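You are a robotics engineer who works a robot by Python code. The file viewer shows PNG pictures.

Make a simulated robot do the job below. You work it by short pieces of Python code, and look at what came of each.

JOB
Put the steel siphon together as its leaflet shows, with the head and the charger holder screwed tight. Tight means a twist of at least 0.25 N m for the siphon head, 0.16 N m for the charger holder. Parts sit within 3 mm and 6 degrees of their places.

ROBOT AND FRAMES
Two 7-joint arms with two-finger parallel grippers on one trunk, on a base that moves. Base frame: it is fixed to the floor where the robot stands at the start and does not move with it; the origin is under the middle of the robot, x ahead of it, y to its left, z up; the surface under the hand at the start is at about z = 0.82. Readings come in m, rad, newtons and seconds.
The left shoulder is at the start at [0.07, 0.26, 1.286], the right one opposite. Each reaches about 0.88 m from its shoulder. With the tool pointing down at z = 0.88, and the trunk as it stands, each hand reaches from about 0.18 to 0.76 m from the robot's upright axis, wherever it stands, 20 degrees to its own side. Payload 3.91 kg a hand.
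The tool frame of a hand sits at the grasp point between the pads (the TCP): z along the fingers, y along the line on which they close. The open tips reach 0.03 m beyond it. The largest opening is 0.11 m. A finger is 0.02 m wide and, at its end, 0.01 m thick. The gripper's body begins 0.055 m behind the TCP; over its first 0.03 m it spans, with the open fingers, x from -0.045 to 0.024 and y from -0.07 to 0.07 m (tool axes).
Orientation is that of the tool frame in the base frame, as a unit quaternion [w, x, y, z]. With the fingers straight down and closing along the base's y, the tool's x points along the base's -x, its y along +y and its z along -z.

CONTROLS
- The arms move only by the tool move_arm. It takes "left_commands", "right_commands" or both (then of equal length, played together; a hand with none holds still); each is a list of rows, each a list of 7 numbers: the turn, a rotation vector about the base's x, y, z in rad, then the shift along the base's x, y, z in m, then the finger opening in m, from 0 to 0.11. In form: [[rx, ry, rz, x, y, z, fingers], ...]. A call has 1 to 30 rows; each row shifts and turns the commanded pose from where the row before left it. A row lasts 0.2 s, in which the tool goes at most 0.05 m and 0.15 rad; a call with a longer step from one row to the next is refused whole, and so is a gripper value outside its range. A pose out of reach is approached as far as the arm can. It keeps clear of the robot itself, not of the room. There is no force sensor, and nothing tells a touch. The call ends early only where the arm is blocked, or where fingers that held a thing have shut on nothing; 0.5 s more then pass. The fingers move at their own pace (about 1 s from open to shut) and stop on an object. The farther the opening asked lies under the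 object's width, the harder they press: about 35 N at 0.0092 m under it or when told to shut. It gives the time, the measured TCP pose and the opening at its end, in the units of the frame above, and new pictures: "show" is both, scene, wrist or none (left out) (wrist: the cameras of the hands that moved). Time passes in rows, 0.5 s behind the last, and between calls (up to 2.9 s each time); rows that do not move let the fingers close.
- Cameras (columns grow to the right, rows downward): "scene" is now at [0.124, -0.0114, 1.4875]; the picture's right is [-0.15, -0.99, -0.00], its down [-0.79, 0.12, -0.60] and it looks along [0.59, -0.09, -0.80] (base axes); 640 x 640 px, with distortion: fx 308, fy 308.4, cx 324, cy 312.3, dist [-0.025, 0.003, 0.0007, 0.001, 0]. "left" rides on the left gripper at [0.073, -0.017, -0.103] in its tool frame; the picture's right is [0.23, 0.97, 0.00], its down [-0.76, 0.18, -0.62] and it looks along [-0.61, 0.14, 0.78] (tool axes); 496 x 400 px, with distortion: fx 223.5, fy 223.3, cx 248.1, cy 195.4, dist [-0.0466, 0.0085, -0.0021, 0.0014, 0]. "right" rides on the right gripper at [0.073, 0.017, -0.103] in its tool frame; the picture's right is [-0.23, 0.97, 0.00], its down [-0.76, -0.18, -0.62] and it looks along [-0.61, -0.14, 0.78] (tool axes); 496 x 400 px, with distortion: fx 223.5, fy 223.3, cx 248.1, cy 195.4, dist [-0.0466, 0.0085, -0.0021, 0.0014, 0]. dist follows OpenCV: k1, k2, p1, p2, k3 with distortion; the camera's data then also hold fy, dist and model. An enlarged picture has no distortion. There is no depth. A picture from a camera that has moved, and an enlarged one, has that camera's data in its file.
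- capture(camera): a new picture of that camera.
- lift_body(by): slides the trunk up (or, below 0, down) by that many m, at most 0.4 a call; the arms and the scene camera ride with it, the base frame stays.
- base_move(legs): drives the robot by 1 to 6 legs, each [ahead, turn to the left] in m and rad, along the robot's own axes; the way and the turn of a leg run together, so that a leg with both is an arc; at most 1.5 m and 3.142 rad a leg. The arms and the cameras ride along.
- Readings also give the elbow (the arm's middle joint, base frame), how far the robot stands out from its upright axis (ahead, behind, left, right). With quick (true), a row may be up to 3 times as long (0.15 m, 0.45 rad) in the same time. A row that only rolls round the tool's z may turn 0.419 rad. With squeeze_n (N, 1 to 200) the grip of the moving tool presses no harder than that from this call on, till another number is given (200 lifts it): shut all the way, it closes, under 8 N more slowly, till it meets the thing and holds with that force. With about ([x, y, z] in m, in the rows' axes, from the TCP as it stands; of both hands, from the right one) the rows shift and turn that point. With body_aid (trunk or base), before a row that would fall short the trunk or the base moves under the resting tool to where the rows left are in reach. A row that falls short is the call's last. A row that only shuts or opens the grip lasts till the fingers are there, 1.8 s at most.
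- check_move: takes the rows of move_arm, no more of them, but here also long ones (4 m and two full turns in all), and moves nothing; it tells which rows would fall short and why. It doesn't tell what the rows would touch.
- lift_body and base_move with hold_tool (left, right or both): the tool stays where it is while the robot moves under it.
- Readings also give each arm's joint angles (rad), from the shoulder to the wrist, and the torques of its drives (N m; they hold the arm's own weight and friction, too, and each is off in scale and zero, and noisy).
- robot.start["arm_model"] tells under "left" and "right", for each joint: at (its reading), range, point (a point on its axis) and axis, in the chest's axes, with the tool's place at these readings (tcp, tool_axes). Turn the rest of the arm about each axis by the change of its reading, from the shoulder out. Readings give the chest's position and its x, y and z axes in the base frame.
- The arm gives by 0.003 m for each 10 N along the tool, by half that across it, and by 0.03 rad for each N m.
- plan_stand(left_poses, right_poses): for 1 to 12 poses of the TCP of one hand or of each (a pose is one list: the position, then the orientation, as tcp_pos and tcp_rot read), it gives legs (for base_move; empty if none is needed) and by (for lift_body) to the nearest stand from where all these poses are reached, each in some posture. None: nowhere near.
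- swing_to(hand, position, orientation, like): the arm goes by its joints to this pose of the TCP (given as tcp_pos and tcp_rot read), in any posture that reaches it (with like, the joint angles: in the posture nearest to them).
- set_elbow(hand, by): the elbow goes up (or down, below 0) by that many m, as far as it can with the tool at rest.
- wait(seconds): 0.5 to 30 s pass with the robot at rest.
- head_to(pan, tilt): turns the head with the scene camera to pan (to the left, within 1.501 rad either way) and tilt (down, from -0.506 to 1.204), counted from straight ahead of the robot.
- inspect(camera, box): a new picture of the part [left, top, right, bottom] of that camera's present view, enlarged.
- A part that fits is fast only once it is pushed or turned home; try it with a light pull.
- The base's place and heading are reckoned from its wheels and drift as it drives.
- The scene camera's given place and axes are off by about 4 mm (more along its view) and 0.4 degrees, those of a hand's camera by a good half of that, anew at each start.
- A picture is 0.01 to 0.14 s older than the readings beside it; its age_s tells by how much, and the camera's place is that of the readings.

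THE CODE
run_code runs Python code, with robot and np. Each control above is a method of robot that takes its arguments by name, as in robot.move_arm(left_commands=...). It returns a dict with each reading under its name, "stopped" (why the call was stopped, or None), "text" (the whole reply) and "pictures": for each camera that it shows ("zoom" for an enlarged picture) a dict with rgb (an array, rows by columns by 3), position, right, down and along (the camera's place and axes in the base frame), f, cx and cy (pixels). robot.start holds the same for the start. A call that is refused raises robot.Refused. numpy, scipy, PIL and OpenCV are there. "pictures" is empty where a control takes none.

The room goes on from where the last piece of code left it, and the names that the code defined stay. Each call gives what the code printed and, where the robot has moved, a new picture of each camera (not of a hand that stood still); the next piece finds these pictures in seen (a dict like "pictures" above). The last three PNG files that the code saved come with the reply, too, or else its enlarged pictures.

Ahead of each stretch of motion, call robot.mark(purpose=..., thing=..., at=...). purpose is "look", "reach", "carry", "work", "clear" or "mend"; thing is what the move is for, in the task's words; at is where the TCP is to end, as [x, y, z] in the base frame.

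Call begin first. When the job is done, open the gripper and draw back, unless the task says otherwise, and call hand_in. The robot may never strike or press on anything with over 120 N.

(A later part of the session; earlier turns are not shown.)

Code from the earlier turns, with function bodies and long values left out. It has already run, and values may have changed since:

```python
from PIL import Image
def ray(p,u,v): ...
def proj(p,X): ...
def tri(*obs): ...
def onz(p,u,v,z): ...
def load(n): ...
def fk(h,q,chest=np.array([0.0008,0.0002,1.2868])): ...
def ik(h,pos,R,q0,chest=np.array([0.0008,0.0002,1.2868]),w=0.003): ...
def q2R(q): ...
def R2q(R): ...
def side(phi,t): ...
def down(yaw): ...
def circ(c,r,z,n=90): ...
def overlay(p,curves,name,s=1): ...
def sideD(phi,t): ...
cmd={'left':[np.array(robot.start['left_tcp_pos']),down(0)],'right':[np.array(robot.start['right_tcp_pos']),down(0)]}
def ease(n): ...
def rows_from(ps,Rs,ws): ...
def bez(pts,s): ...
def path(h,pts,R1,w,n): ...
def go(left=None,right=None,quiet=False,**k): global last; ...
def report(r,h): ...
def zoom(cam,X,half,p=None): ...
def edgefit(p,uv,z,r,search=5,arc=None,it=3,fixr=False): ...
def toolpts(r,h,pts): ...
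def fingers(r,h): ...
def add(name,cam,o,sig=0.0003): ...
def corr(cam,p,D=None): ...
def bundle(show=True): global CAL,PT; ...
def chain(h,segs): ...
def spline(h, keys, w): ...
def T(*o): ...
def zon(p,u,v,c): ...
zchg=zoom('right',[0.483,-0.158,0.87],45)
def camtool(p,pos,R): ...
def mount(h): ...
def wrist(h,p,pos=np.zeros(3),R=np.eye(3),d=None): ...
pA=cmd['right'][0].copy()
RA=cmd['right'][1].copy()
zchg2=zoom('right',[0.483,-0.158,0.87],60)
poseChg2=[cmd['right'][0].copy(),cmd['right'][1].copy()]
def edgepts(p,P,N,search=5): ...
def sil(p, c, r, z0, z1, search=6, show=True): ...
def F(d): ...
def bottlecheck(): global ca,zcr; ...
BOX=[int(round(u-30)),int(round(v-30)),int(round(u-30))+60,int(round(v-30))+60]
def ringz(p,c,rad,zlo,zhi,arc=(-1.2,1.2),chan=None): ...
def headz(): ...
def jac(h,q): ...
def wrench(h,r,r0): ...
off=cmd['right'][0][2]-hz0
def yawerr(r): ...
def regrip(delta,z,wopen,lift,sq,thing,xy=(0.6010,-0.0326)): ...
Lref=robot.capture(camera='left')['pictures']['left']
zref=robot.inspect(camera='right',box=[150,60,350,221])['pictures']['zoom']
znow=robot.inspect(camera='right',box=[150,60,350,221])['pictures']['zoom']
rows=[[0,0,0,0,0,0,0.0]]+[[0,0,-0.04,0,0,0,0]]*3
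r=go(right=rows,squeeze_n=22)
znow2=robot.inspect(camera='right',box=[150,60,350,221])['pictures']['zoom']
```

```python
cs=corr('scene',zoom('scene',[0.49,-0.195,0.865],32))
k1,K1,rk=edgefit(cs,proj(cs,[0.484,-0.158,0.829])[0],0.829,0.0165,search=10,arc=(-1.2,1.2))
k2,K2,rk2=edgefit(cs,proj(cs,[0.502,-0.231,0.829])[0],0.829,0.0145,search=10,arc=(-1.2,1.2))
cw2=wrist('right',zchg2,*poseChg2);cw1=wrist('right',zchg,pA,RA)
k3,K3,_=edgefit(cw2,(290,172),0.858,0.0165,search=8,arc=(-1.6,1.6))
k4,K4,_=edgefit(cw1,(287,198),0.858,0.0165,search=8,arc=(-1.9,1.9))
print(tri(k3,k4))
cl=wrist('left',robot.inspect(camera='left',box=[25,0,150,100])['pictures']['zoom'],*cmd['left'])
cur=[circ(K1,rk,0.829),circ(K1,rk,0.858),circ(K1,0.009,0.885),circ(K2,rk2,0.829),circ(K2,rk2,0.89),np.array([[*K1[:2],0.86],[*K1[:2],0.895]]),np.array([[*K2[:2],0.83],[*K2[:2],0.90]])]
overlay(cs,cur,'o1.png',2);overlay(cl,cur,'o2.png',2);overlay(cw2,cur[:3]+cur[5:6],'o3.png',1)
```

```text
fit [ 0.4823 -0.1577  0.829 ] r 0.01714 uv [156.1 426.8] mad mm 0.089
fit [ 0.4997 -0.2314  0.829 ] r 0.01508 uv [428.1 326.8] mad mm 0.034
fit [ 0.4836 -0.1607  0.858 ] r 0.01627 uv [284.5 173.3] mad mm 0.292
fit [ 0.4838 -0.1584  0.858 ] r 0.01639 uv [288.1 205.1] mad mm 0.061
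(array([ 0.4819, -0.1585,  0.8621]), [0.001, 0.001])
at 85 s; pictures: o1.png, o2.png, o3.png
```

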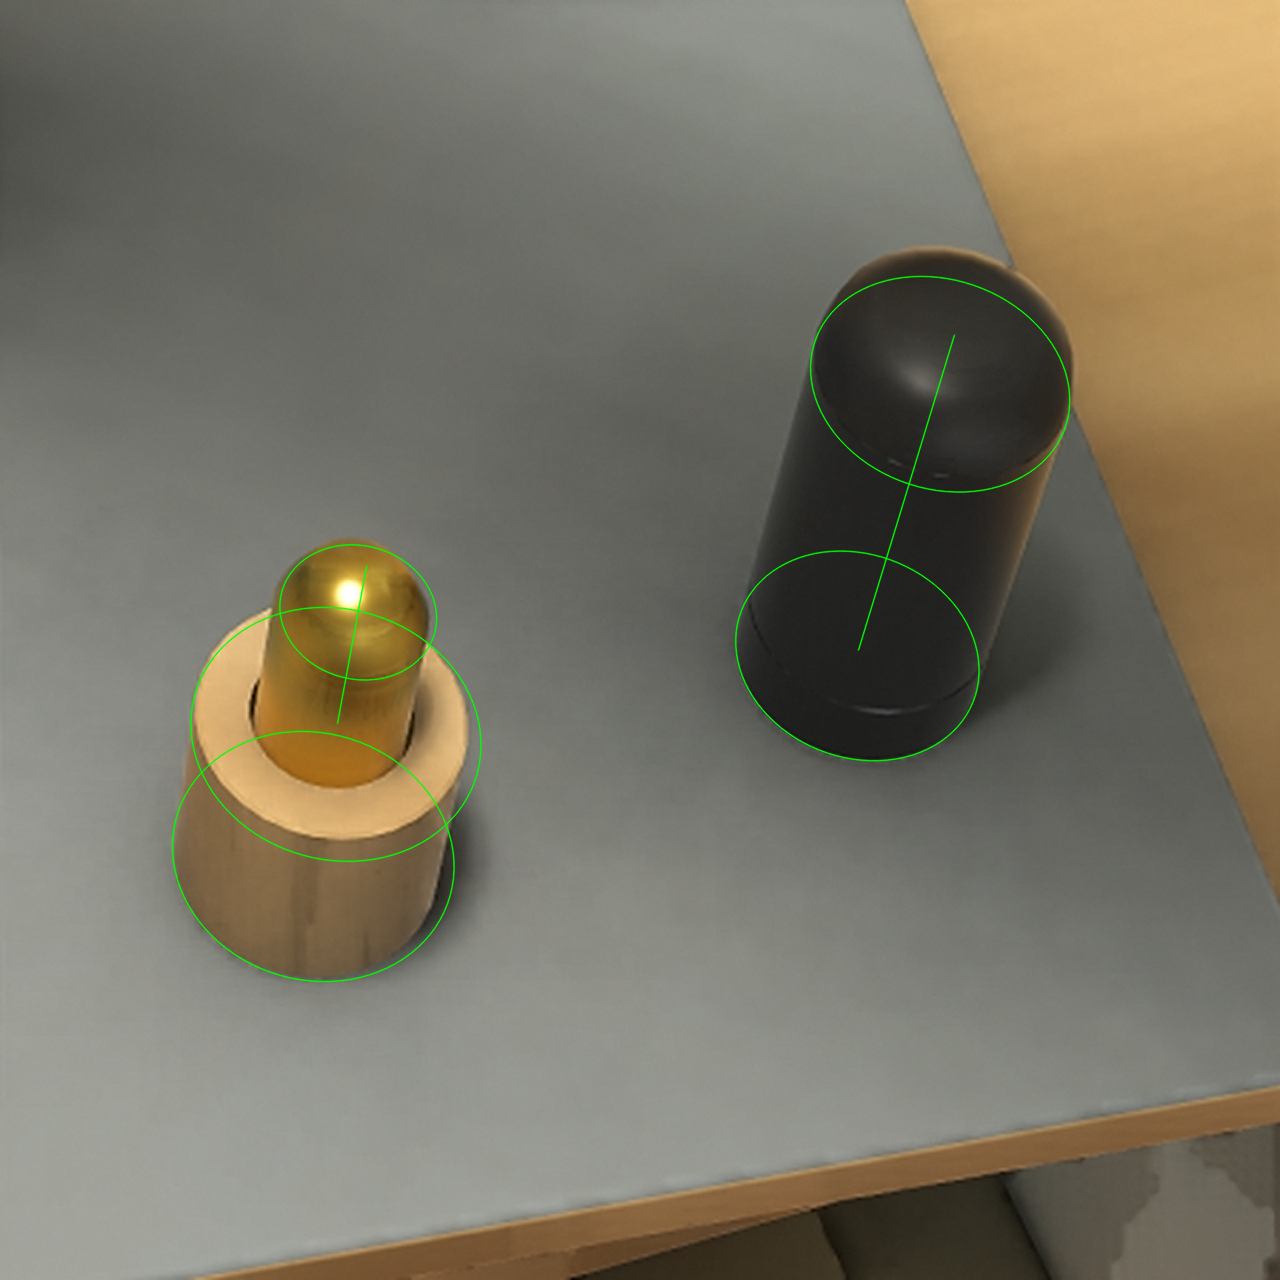

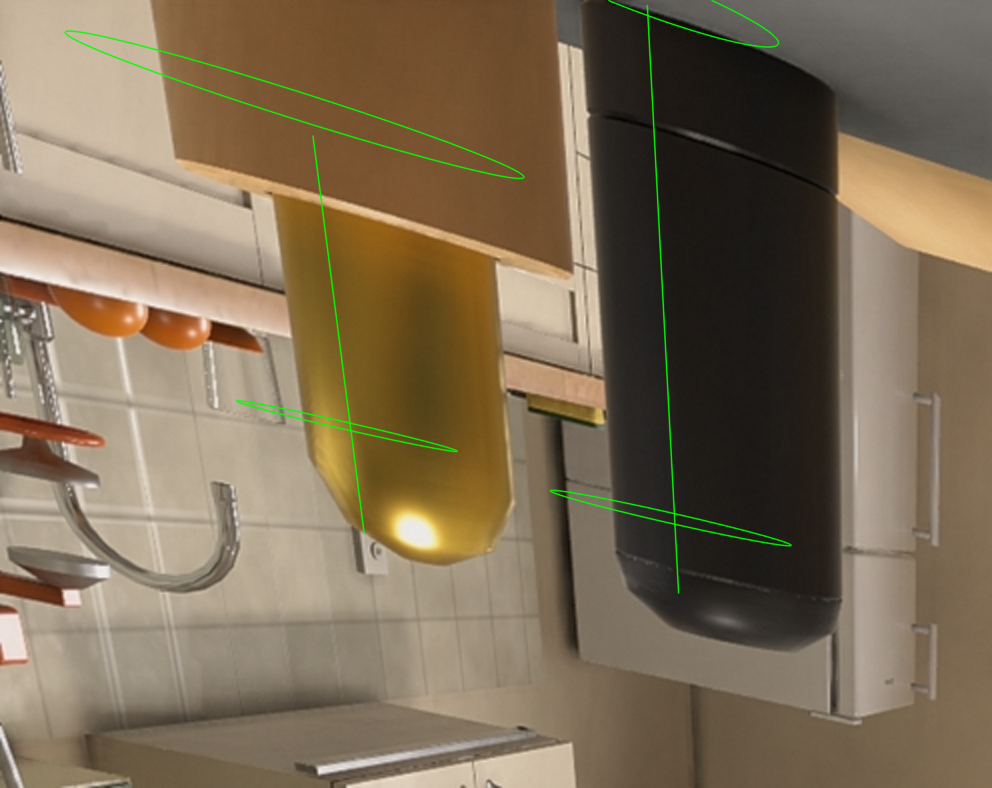

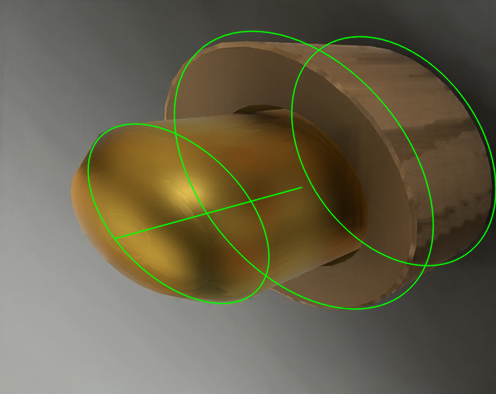

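```python
cmd['right'][0][2]-=0.0026
def curyaw(): 
    x=cmd['right'][1][:,0];return float(np.arctan2(-x[1],-x[0]))
print(curyaw())
robot.mark(purpose='clear', thing='siphon head', at=[0.601,-0.0326,1.041])
r=go(right=[[0,0,0,0,0,0,0.066]])
tgt=[0.4832,-0.1577,0.94];dy=1.5-curyaw()
robot.mark(purpose='reach', thing='charger', at=tgt)
rows=spline('right',[(1,[0.601,-0.0326,1.062],0),(3,[0.598,-0.036,1.115],0.13),(6,[0.535,-0.103,1.125],0.55),(9,[0.49,-0.15,1.06],0.97),(13,[0.4832,-0.1577,0.951],dy-0.08),(14,tgt,dy)],[0.066]*5+[0.055,0.045]+[0.04]*7)
r=go(right=rows,quick=True)
zc=zoom('right',[0.483,-0.157,0.88],55);cw=wrist('right',zc,*cmd['right'])
k5,K5,_=edgefit(cw,proj(cw,[0.483,-0.1575,0.861])[0],0.861,0.0163,search=7)
sil(cw,cmd['right'][0],0.009,0.868,0.882,7)
overlay(cw,[circ(K5,0.0163,0.861),circ(K5,0.009,0.885),circ(K5,0.0165,0.829)],'o1.png',2)
zhead=corr('scene',zoom('scene',[0.6,-0.033,1.05],25))
Image.fromarray(zhead['rgb']).save('o2.png')
```

```text
-0.20399999999999788
right t 85.9 pos [0.6002, -0.0321, 1.0399] err mm [-0.8  0.5 -1.1] rot err [0.0002 0.002  0.0057] w 0.0654 
  q [1.758, -0.061, -1.936, 1.082, -1.323, 0.342, 2.92] tau [27.22, 1.15, 8.19, -1.92, -0.1, 0.04, 0.17] chest [-0.0003, -0.001, 1.2874]
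max step 0.0379 0.184
right t 89.2 pos [0.4842, -0.1586, 0.9386] err mm [ 1.  -0.9 -1.4] rot err [0.0002 0.0057 0.0071] w 0.0415 
  q [1.766, 0.29, -2.215, 1.854, -0.962, 0.031, 1.574] tau [24.49, -0.25, 8.43, -0.28, -0.16, 0.11, 0.17] chest [-0.0009, 0.0007, 1.2845]
fit [ 0.482  -0.1545  0.861 ] r 0.01648 uv [250.6 165.3] mad mm 0.372
sil off mm 1.4 along [-0.955  0.295] r 8.83 edges [(np.float64(10.22), np.float64(0.23)), (np.float64(-7.43), np.float64(1.07))]
at 89 s; pictures: scene, right, o1.png, o2.png
```

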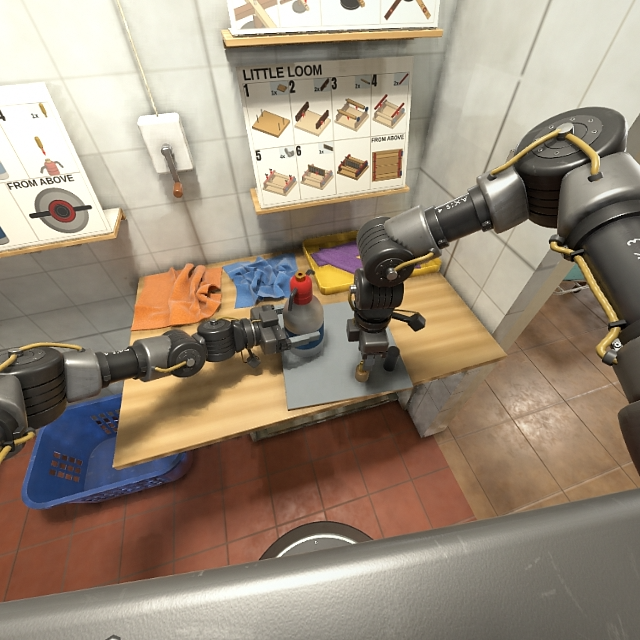

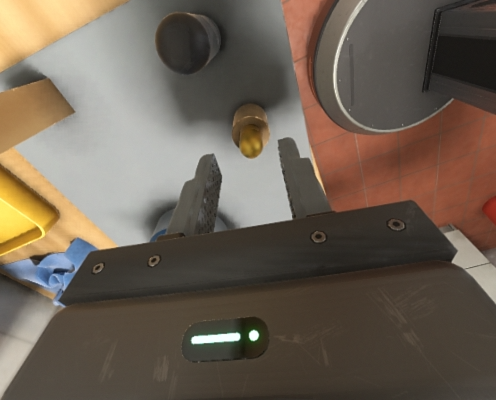

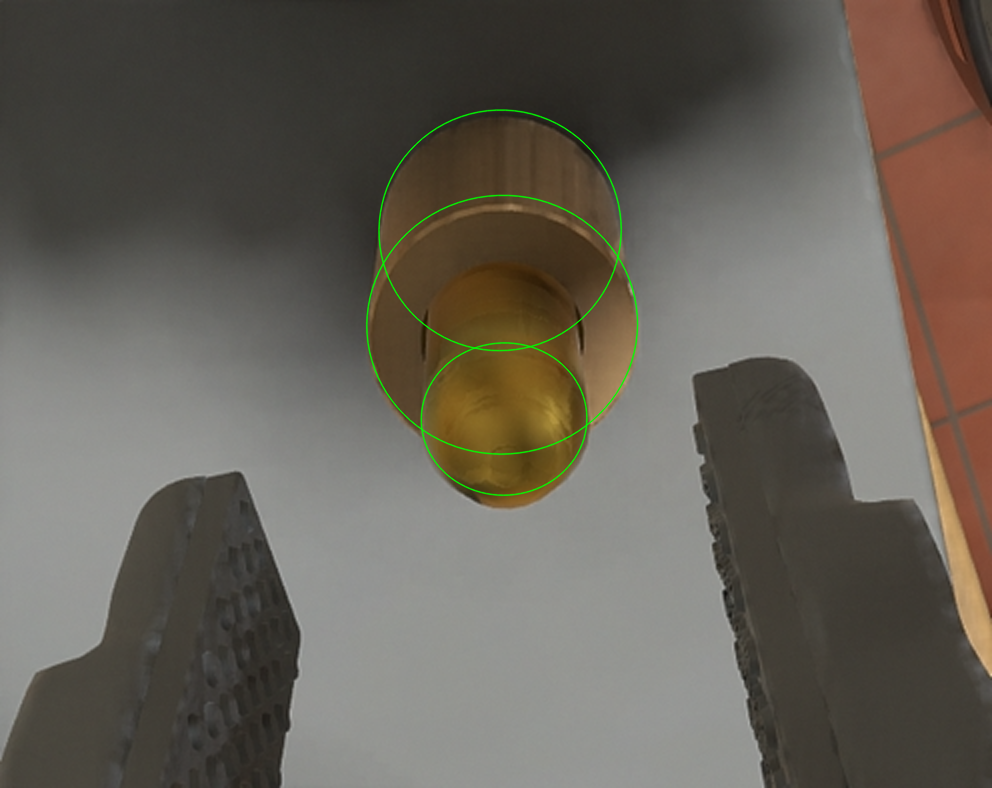

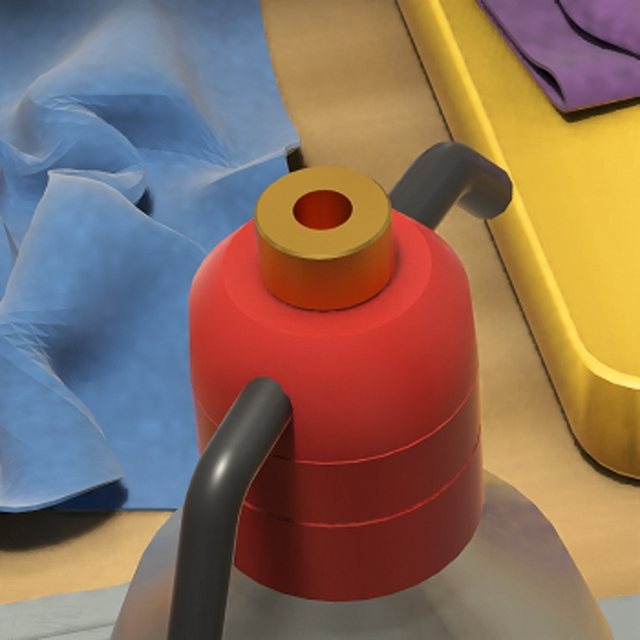

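```python
zhold=zoom('right',[0.4997,-0.2314,0.87],45);poseHold=[cmd['right'][0].copy(),cmd['right'][1].copy()]
tgt=[0.4823,-0.1550,0.898]
robot.mark(purpose='reach', thing='charger', at=tgt)
rows=spline('right',[(1,[0.4825,-0.1555,0.931],0),(3,[0.4823,-0.155,0.903],0),(4,tgt,0)],[0.04,0.035,0.032,0.032])
r=go(right=rows)
cw=wrist('right',zoom('right',[0.483,-0.157,0.88],60),*cmd['right'])
o_,_,_=sil(cw,cmd['right'][0],0.009,0.872,0.884,7)
if abs(o_)<0.0012: r=go(right=[[0,0,0,0,0,0,0.0]],squeeze_n=20)
zc=zoom('right',[0.483,-0.157,0.88],60)
hh,HH,_=edgefit(zhead,(323,210),1.0715,0.00475,search=4)
```

```text
max step 0.0149 0.0
right t 90.7 pos [0.4819, -0.1552, 0.8956] err mm [-0.4 -0.2 -2.4] rot err [-0.0025  0.0086  0.0043] w 0.0316 
  q [1.637, 0.288, -2.176, 1.777, -0.986, -0.045, 1.52] tau [24.87, 0.09, 8.49, 0.1, -0.02, -0.14, 0.19] chest [-0.0003, -0.0003, 1.2867]
sil off mm -0.32 along [-0.955  0.295] r 9.16 edges [(np.float64(8.84), np.float64(0.16)), (np.float64(-9.47), np.float64(0.2))]
right t 91.5 pos [0.4817, -0.1552, 0.8957] err mm [-0.6 -0.2 -2.3] rot err [-0.0028  0.0001 -0.0014] w 0.0315 
  q [1.637, 0.29, -2.176, 1.782, -0.986, -0.054, 1.525] tau [23.87, -0.27, 8.57, -0.09, -0.1, -0.08, 0.12] chest [-0.0002, -0.0003, 1.2867]
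fit [ 0.5989 -0.033   1.0715] r 0.00475 uv [322.3 209.3] mad mm 0.015
at 91 s; pictures: scene, right, 205_zoom.png, 208_zoom.png, 211_zoom.png
```

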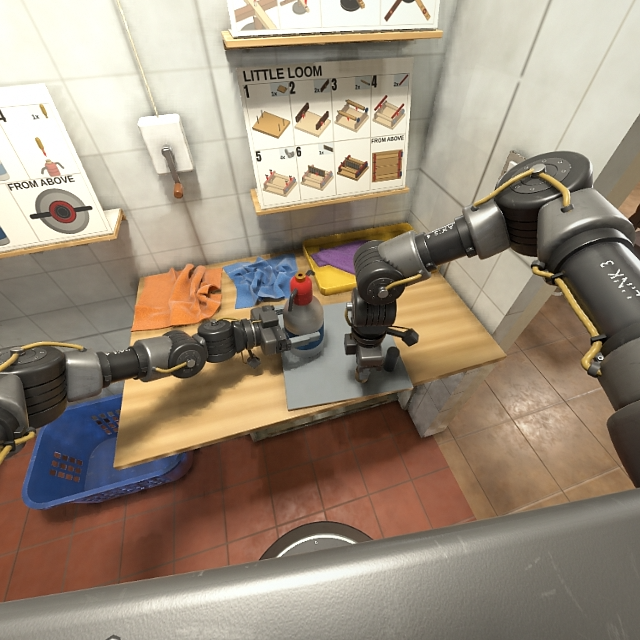

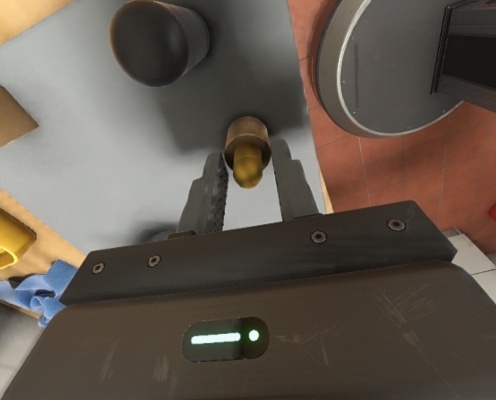

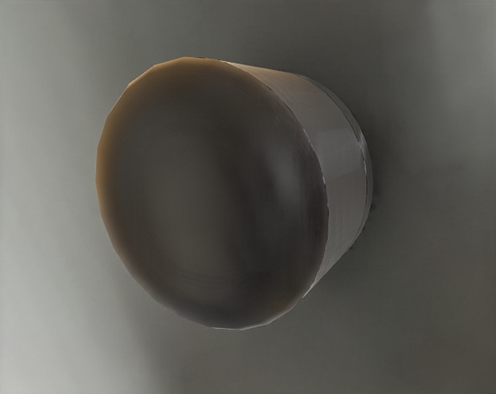

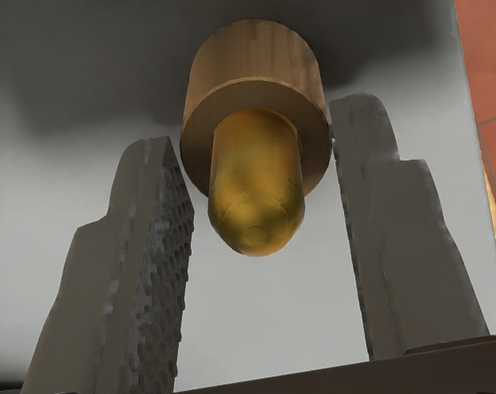

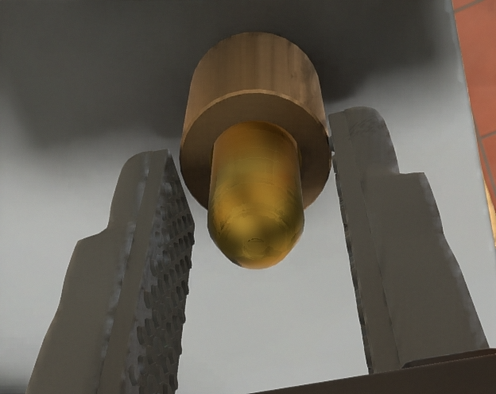

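```python
print(r['text'])
r=go(right=[[0,0,0,0,0,0,0.0]]*2,squeeze_n=20)
zc=zoom('right',[0.483,-0.157,0.88],60)
```

```text
time_s: 91.5
left_tcp_pos: [0.5953, -0.0218, 0.9247]
left_tcp_rot: [0.508, 0.459, 0.624, -0.376]
left_width: 0.0918
left_joint angles: [1.08, 0.401, -1.822, 1.328, 0.22, 0.281, 1.157]
left_joint torques: [18.81, -1.59, 8.01, 0.15, 2.17, 0.22, -0.03]
left_elbow: [0.385, 0.3777, 1.1118]
right_tcp_pos: [0.4817, -0.1552, 0.8957]
right_tcp_rot: [-0.001, -0.681, 0.732, -0.001]
right_width: 0.0315
right_joint angles: [1.637, 0.29, -2.176, 1.782, -0.986, -0.054, 1.525]
right_joint torques: [23.87, -0.27, 8.57, -0.09, -0.1, -0.08, 0.12]
right_elbow: [0.4378, -0.3441, 1.2922]
right joints allow a turn about the tool's z of: [1.571, -4.538]
trunk travel left (down, up): [-0.796, 0.144]
robot x, y, heading: [0.0011, 0.0007, -0.002]
stands out: [0.659, 0.284, 0.459, 0.416]
chest position: [-0.0002, -0.0003, 1.2867]
chest axes: [[1.0, 0.0, 0.0], [0.0, 1.0, 0.0], [0.0, 0.0, 1.0]]
head pan, tilt: [-0.15, 0.85]
right t 91.9 pos [0.4817, -0.1552, 0.8957] err mm [-0.6 -0.2 -2.3] rot err [-0.0028  0.0001 -0.0014] w 0.0314 
  q [1.637, 0.29, -2.176, 1.782, -0.986, -0.056, 1.527] tau [24.2, -0.58, 8.24, 0.13, -0.07, 0.07, 0.1] chest [-0.0002, -0.0003, 1.2867]
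at 92 s; pictures: scene, 215_zoom.png
```

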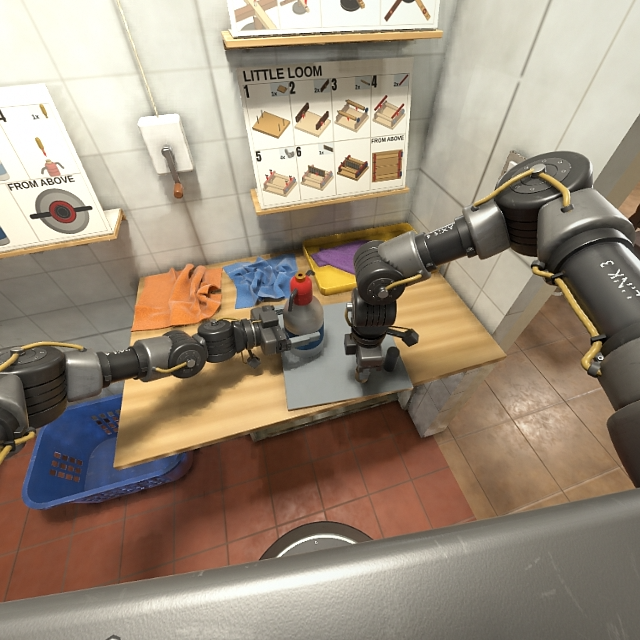

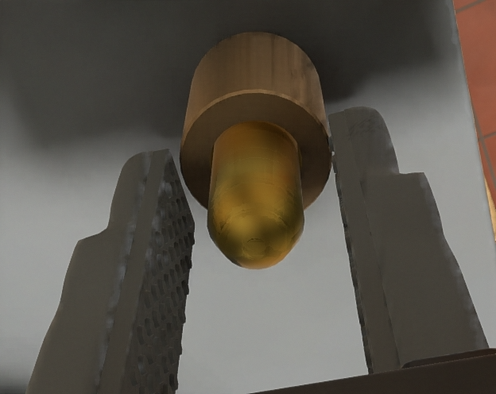

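```python
zs_=robot.inspect(camera='left',box=[10,0,140,105])['pictures']['zoom']
zz=zoom('scene',[0.483,-0.157,0.865],20)
```

```text
at 92 s; pictures: 217_zoom.png, 219_zoom.png
```

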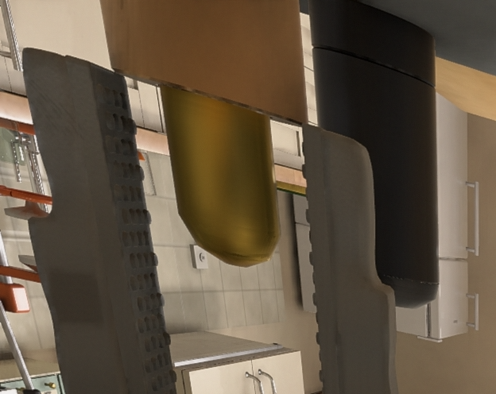

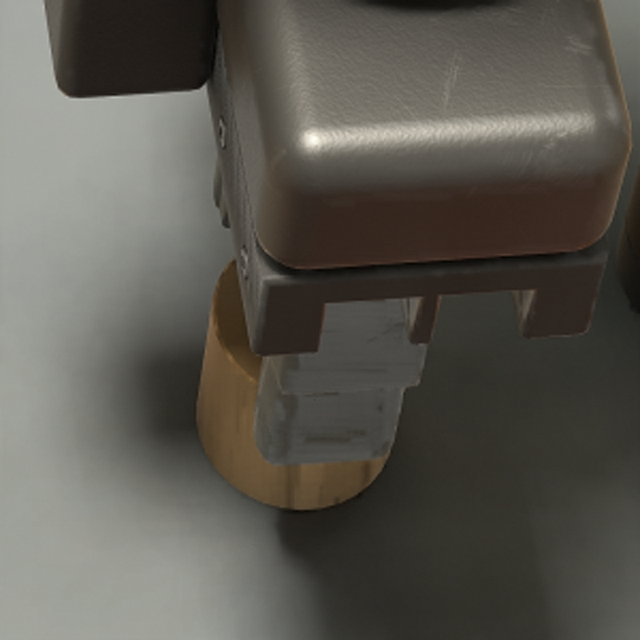

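```python
cw=wrist('right',zc,*cmd['right']);zt_=cmd['right'][0][2]-0.0297
k6,K6,_=edgefit(cw,(255,160),zt_,0.016,search=5,arc=(-2.0,2.0))
xy=np.clip(K6[:2],cmd['right'][0][:2]-0.003,cmd['right'][0][:2]+0.003)
tgt=[float(xy[0]),float(xy[1]),0.903];d=np.array(tgt)-cmd['right'][0]
robot.mark(purpose='mend', thing='charger', at=tgt)
r=go(right=[[0,0,0,0,0,0,0.038],[0,0,0,*(d/2),0.038],[0,0,0,*(d/2),0.038]],squeeze_n=20)
robot.mark(purpose='reach', thing='charger', at=tgt)
r=go(right=[[0,0,0,0,0,0,0.0]],squeeze_n=20)
zc=zoom('right',[0.483,-0.157,0.88],60)
zs_=robot.inspect(camera='left',box=[10,0,140,105])['pictures']['zoom']
```

```text
fit [ 0.482  -0.1572  0.8683] r 0.01543 uv [255.5 164.1] mad mm 0.077
right t 93.4 pos [0.4824, -0.1561, 0.9007] err mm [ 0.4  1.1 -2.3] rot err [-0.0028  0.0001 -0.0014] w 0.0373 
  q [1.648, 0.298, -2.171, 1.794, -0.993, -0.049, 1.529] tau [24.53, -0.44, 8.49, -0.05, -0.11, 0.19, 0.07] chest [-0.0002, -0.0003, 1.2867]
right t 94.9 pos [0.4826, -0.1561, 0.9006] err mm [ 0.6  1.1 -2.4] rot err [-0.0028  0.0001 -0.0014] w 0.0166 
  q [1.648, 0.298, -2.171, 1.792, -0.993, -0.049, 1.527] tau [24.13, -0.76, 8.29, 0.08, -0.04, 0.11, 0.12] chest [-0.0002, -0.0003, 1.2867]
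at 95 s; pictures: scene, right, 223_zoom.png, 224_zoom.png
```

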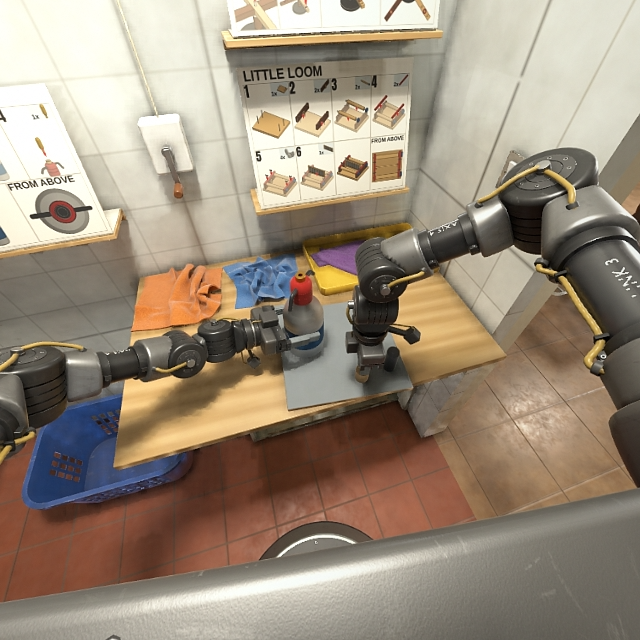

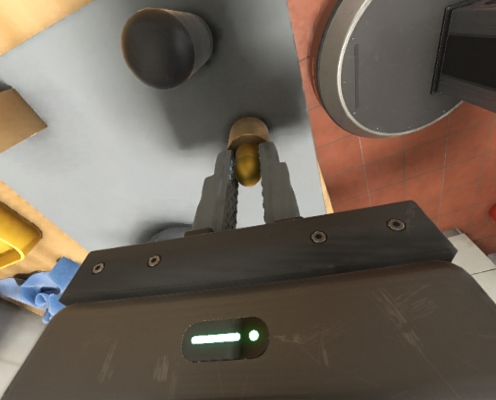

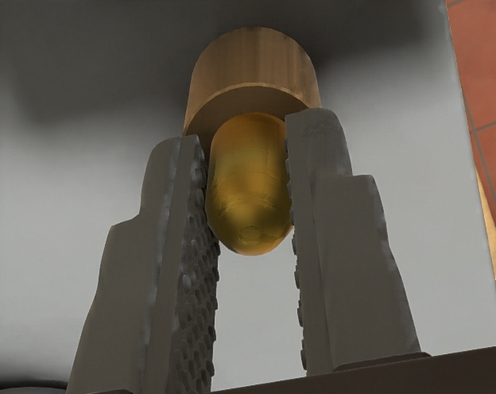

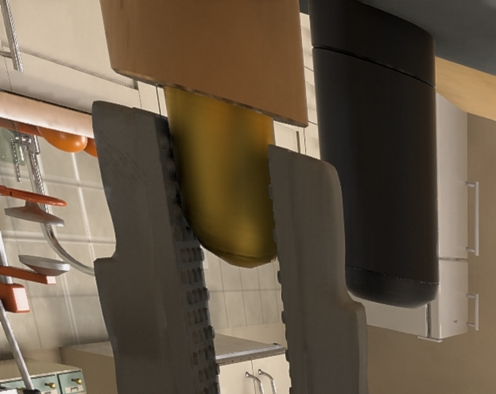

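```python
cmd['right'][0][2]-=0.0023
p=cmd['right'][0].copy()
tgt=[0.6005,-0.0333,1.153]
robot.mark(purpose='carry', thing='charger', at=tgt)
rows=spline('right',[(1,[p[0],p[1],0.912],0),(3,[p[0],p[1],0.965],0),(7,[0.505,-0.135,1.125],0),(10,[0.575,-0.06,1.168],0),(12,[0.6,-0.034,1.158],0),(13,tgt,0)],0.0)
r=go(right=rows)
ca=corr('scene',zoom('scene',[0.6,-0.033,1.085],22))
cw=wrist('right',zoom('right',[0.6,-0.033,1.085],35),*cmd['right'])
```

```text
max step 0.0471 0.0
right t 97.9 pos [0.6001, -0.0339, 1.1533] err mm [-0.4 -0.6  0.3] rot err [-0.0015 -0.0014 -0.0014] w 0.0165 
  q [2.047, -0.099, -2.115, 1.129, -1.239, 0.675, 1.278] tau [25.68, 3.2, 6.42, -3.98, 0.05, 0.02, 0.16] chest [-0.0001, -0.0005, 1.2866]
at 98 s; pictures: scene, right, 228_zoom.png, 230_zoom.png
```

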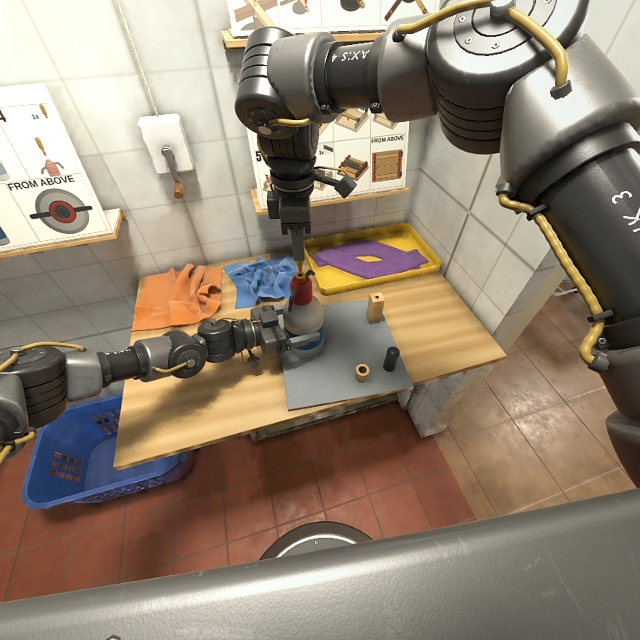

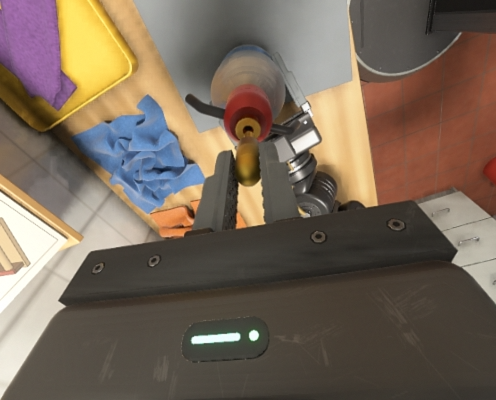

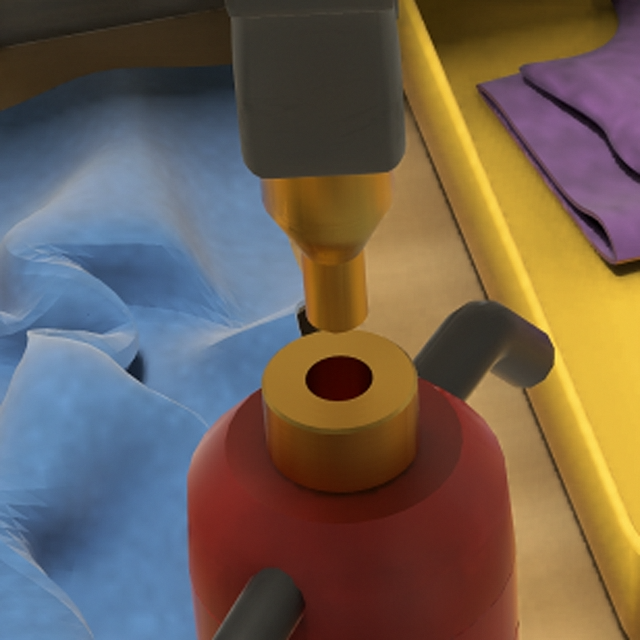

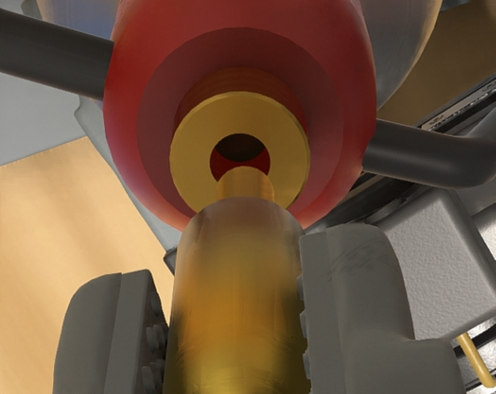

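```python
s1,S1_,_=edgefit(ca,(339,378),1.0715,0.00475,search=4)
w1,W1_,_=edgefit(cw,(240.5,162),1.0715,0.00475,search=3,arc=(-2.0,2.0))
print('hole',tri(s1,w1))
print('scene');a_=sil(ca,S1_,0.0044,1.0855,1.091,5);sil(ca,S1_,0.009,1.1055,1.108,5)
print('wrist');b_=sil(cw,W1_,0.0044,1.085,1.088,7);sil(cw,W1_,0.009,1.108,1.118,7);sil(cw,W1_,0.009,1.125,1.135,7)
s2,S2_,_=edgefit(ca,(336,310),1.084,0.0044,search=5,arc=(-1.4,1.4))
w2,W2_,_=edgefit(cw,(245,193),1.084,0.0044,search=4,arc=(-1.4,1.4))
print('neck',tri(s2,w2))
overlay(ca,[circ(S1_,0.00475,1.0715),circ(S1_,0.0044,1.084),np.array([[*S1_[:2],1.0715],[*S1_[:2],1.13]])],'o1.png',2)
overlay(cw,[circ(W1_,0.00475,1.0715),circ(W1_,0.0044,1.084),np.array([[*W1_[:2],1.0715],[*W1_[:2],1.14]])],'o2.png',2)
```

```text
fit [ 0.5989 -0.0331  1.0715] r 0.00474 uv [338.7 377.8] mad mm 0.018
fit [ 0.601  -0.0324  1.0715] r 0.00466 uv [239.5 162.5] mad mm 0.021
hole (array([ 0.6009, -0.0326,  1.0703]), [0.0007, 0.0007])
scene
sil off mm -0.45 along [0.045 0.999] r 4.29 edges [(np.float64(3.84), np.float64(0.03)), (np.float64(-4.74), np.float64(0.04))]
sil off mm -0.23 along [0.045 0.999] r 8.72 edges [(np.float64(8.48), np.float64(0.03)), (np.float64(-8.95), np.float64(0.03))]
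wrist
sil off mm 0.79 along [-0.955  0.298] r 4.25 edges [(np.float64(5.04), np.float64(0.39)), (np.float64(-3.47), np.float64(0.56))]
sil off mm -0.19 along [-0.955  0.298] r 8.31 edges [(np.float64(8.12), np.float64(0.06)), (np.float64(-8.5), np.float64(0.52))]
sil off mm -0.22 along [-0.955  0.298] r 8.41 edges [(np.float64(8.19), np.float64(0.03)), (np.float64(-8.63), np.float64(0.02))]
fit [ 0.5986 -0.0335  1.084 ] r 0.00428 uv [336.5 311.5] mad mm 0.044
fit [ 0.6002 -0.0326  1.084 ] r 0.00426 uv [244.2 193.7] mad mm 0.018
neck (array([ 0.6   , -0.033 ,  1.0833]), [0.0007, 0.0007])
at 98 s; pictures: o1.png, o2.png
```

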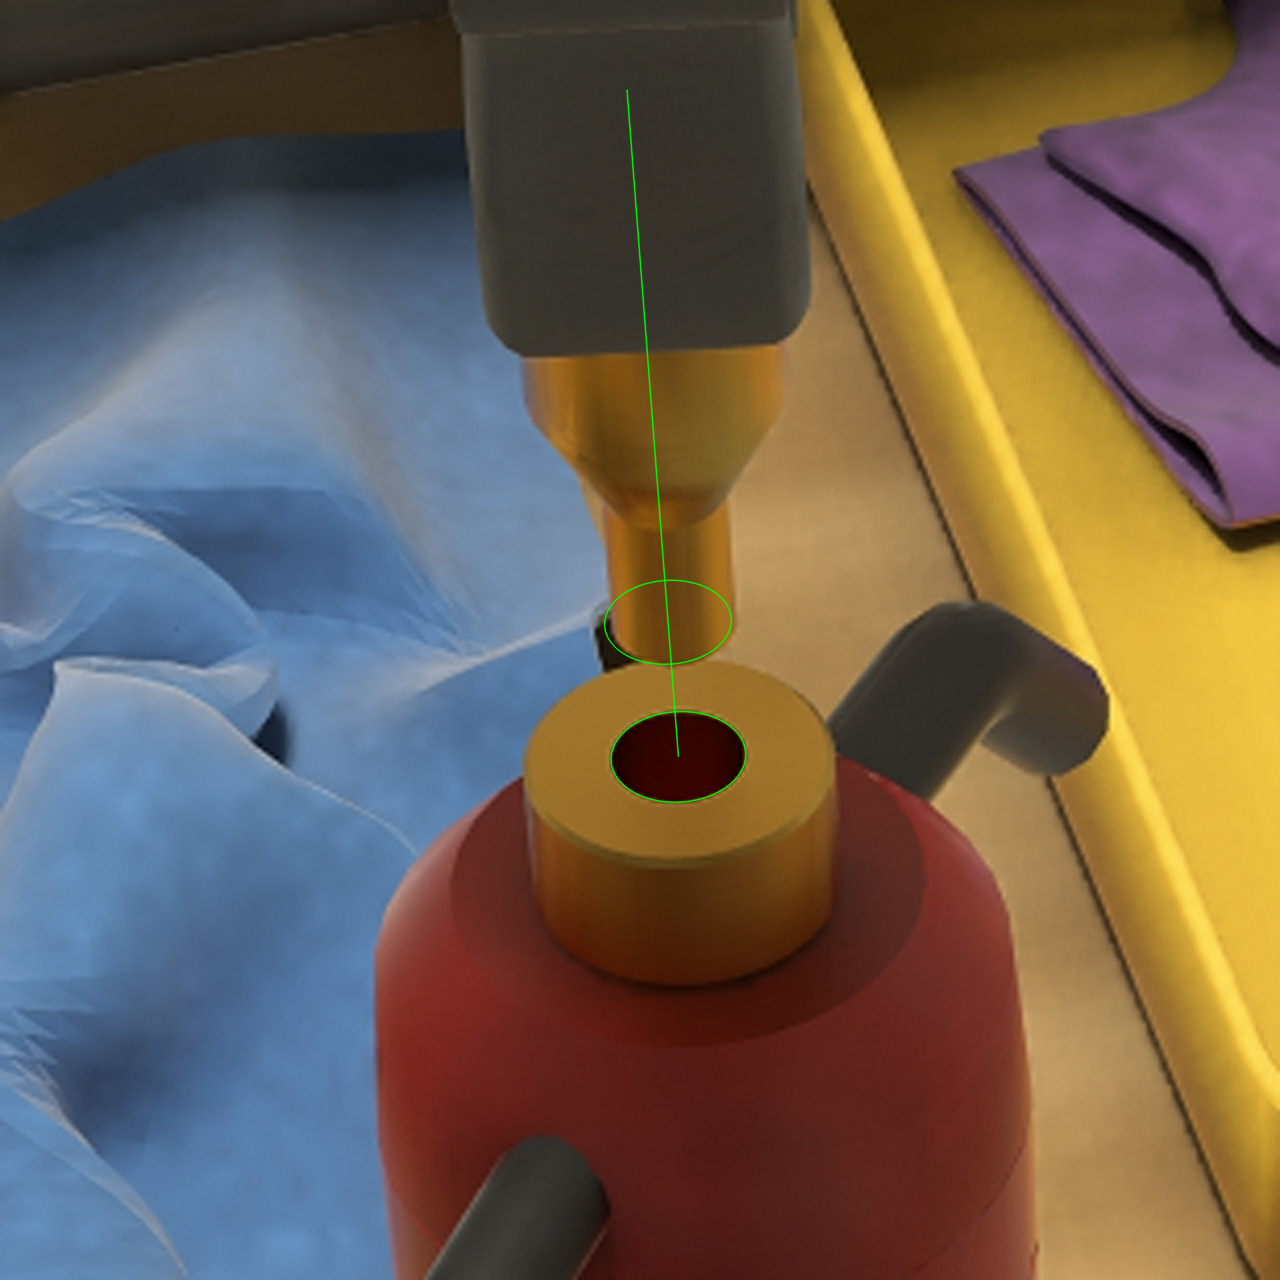

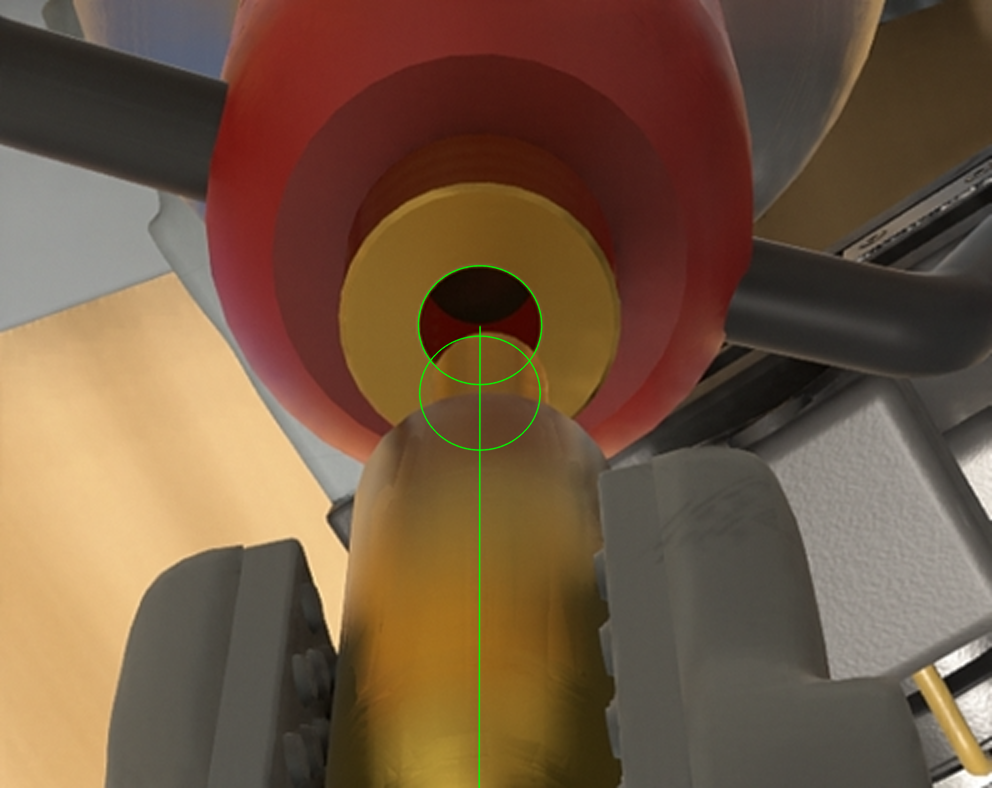

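```python
tgt=[0.6013,-0.0329,1.1418]
robot.mark(purpose='carry', thing='charger', at=tgt)
r=go(right=spline('right',[(2,[0.6013,-0.0329,1.144],0),(3,tgt,0)],0.0))
ca=corr('scene',zoom('scene',[0.6,-0.033,1.085],22))
cw=wrist('right',zoom('right',[0.6,-0.033,1.08],35),*cmd['right'])
s1,S1_,_=edgefit(ca,proj(ca,S1_)[0],1.0715,0.0108,search=6,arc=(-2.2,2.2))
w1,W1_,_=edgefit(cw,proj(cw,W1_)[0],1.0715,0.0108,search=6,arc=(-2.0,2.0))
print('scene');sil(ca,S1_,0.0043,1.077,1.082,5)
w2,W2_,_=edgefit(cw,proj(cw,[0.6010,-0.0322,1.0728])[0],1.0728,0.00426,search=2,arc=(-1.4,1.4),fixr=True)
print((W2_-W1_)[:2]@[-0.955,0.298])
```

```text
max step 0.0052 0.0
right t 98.8 pos [0.6016, -0.0327, 1.1426] err mm [0.3 0.2 0.8] rot err [-0.0028  0.0001 -0.0014] w 0.0165 
  q [2.028, -0.101, -2.115, 1.126, -1.232, 0.658, 1.283] tau [25.98, 3.15, 6.69, -3.5, 0.06, 0.02, 0.14] chest [-0.0, -0.0002, 1.2866]
fit [ 0.5992 -0.0328  1.0715] r 0.01074 uv [323.6 376.6] mad mm 0.136
fit [ 0.5998 -0.033   1.0715] r 0.01078 uv [244.5 165.4] mad mm 0.015
scene
sil off mm 0.37 along [0.045 0.999] r 4.34 edges [(np.float64(4.71), np.float64(0.33)), (np.float64(-3.97), np.float64(0.16))]
fit [ 0.601  -0.0322  1.0728] r 0.00426 uv [238.4 176.7] mad mm 0.022
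-0.0008823722895036516
at 99 s; pictures: scene, right, 234_zoom.png, 236_zoom.png
```

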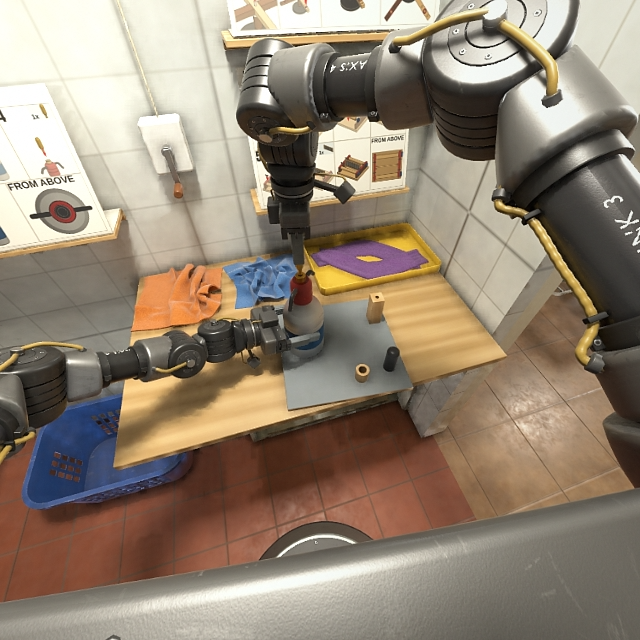

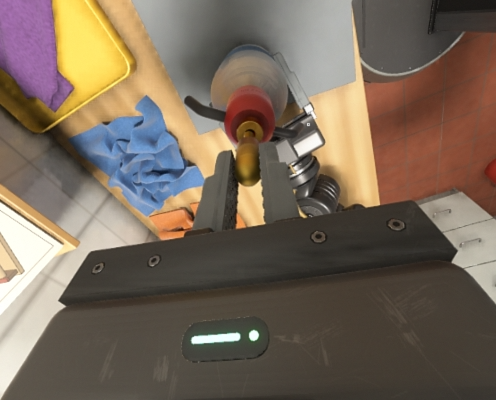

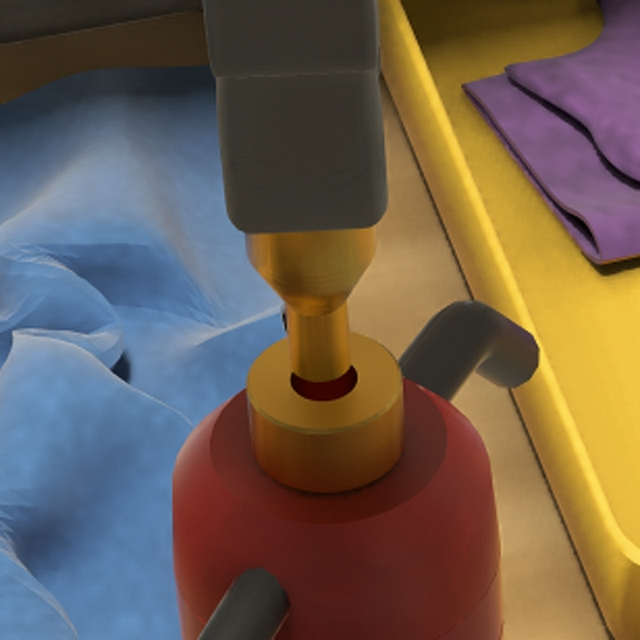

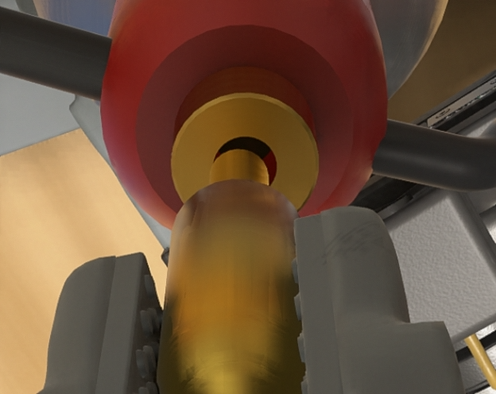

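```python
neckT=(W2_-cmd['right'][0])
def neckoff():
    global ca,cw,S1_,W1_
    ca=corr('scene',zoom('scene',[0.6,-0.033,1.085],22))
    cw=wrist('right',zoom('right',[0.6,-0.033,1.08],35),*cmd['right'])
    s1,S1_,_=edgefit(ca,proj(ca,S1_)[0],1.0715,0.0108,search=6,arc=(-2.2,2.2))
    w1,W1_,_=edgefit(cw,proj(cw,W1_)[0],1.0715,0.0108,search=8,arc=(-2.0,2.0))
    a,l,_=sil(ca,S1_,0.0043,1.076,1.081,5)
    b=(cmd['right'][0]+neckT-W1_)[:2]@[-0.955,0.298]
    e=np.linalg.solve(np.array([l,[-0.955,0.298]]),[a,b]);print('neck off mm',(e*1000).round(2));return e
r=go(right=[[0,0,0,-0.0009,-0.0003,-0.001,0.0]])
e=neckoff()
```

```text
right t 99.3 pos [0.6005, -0.0328, 1.1426] err mm [0.1 0.4 1.8] rot err [-0.0028  0.0001 -0.0014] w 0.0165 
  q [2.026, -0.098, -2.112, 1.133, -1.23, 0.653, 1.288] tau [25.33, 3.31, 6.93, -3.55, 0.01, 0.02, 0.15] chest [-0.0001, -0.0003, 1.2866]
fit [ 0.5992 -0.033   1.0715] r 0.01075 uv [339.7 376.7] mad mm 0.139
fit [ 0.5997 -0.0338  1.0715] r 0.01077 uv [247.1 160.8] mad mm 0.021
sil off mm -0.01 along [0.046 0.999] r 3.61 edges [(np.float64(3.61), np.float64(0.67)), (np.float64(-3.62), np.float64(0.41))]
neck off mm [ 0.02 -0.01]
at 99 s; pictures: scene, 240_zoom.png, 242_zoom.png
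```

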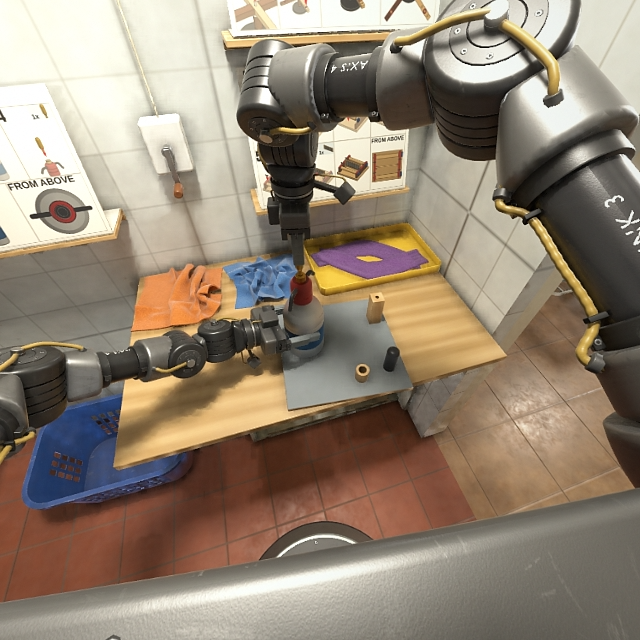

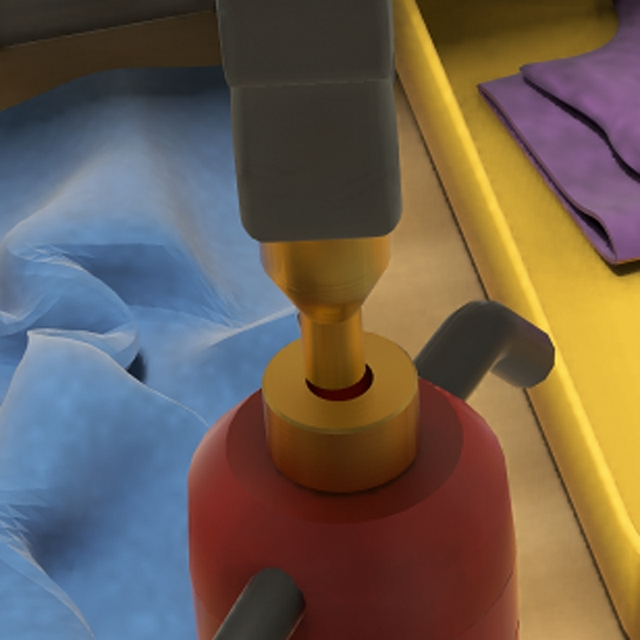

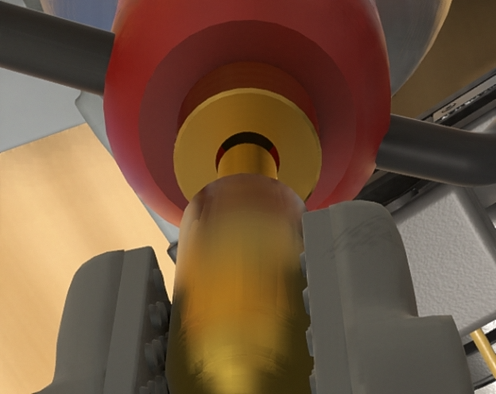

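```python
r0=r
robot.mark(purpose='carry', thing='charger', at=[0.6003,-0.0336,1.1275])
r=go(right=[[0,0,0,-0.0001,-0.0004,-0.0008,0.0],[0,0,0,0,0,-0.002,0.0],[0,0,0,0,0,-0.002,0.0]])
print(wrench('right',r,r0))
if r0['right_tcp_pos'][2]-r['right_tcp_pos'][2]>0.004:
    r=go(right=[[0,0,0,0,0,-0.0035,0.0],[0,0,0,0,0,-0.003,0.0],[0,0,0,0,0,-0.002,0.0]])
    print(wrench('right',r,r0))
ca=corr('scene',zoom('scene',[0.6,-0.033,1.085],22))
cw=wrist('right',zoom('right',[0.6,-0.033,1.09],50),*cmd['right'])
```

```text
right t 100.2 pos [0.6008, -0.0333, 1.1365] err mm [0.5 0.3 0.5] rot err [-0.0028  0.0001 -0.0014] w 0.0165 
  q [2.018, -0.094, -2.11, 1.14, -1.227, 0.642, 1.292] tau [25.62, 2.99, 6.75, -3.62, 0.06, 0.04, 0.17] chest [-0.0, -0.0002, 1.2866]
[ 1.6   1.11  0.11 -0.29  0.35 -0.02]
right t 100.9 pos [0.5988, -0.0339, 1.1302] err mm [-1.5 -0.3  2.7] rot err [-0.0029 -0.0027 -0.0014] w 0.0165 
  q [2.005, -0.091, -2.107, 1.147, -1.222, 0.623, 1.3] tau [23.75, 2.13, 5.75, -3.43, 0.08, 0.1, 0.08] chest [-0.0004, -0.0003, 1.2867]
[ 7.17  3.84 -3.23 -1.24  1.62  0.06]
at 101 s; pictures: scene, right, 247_zoom.png, 249_zoom.png
```

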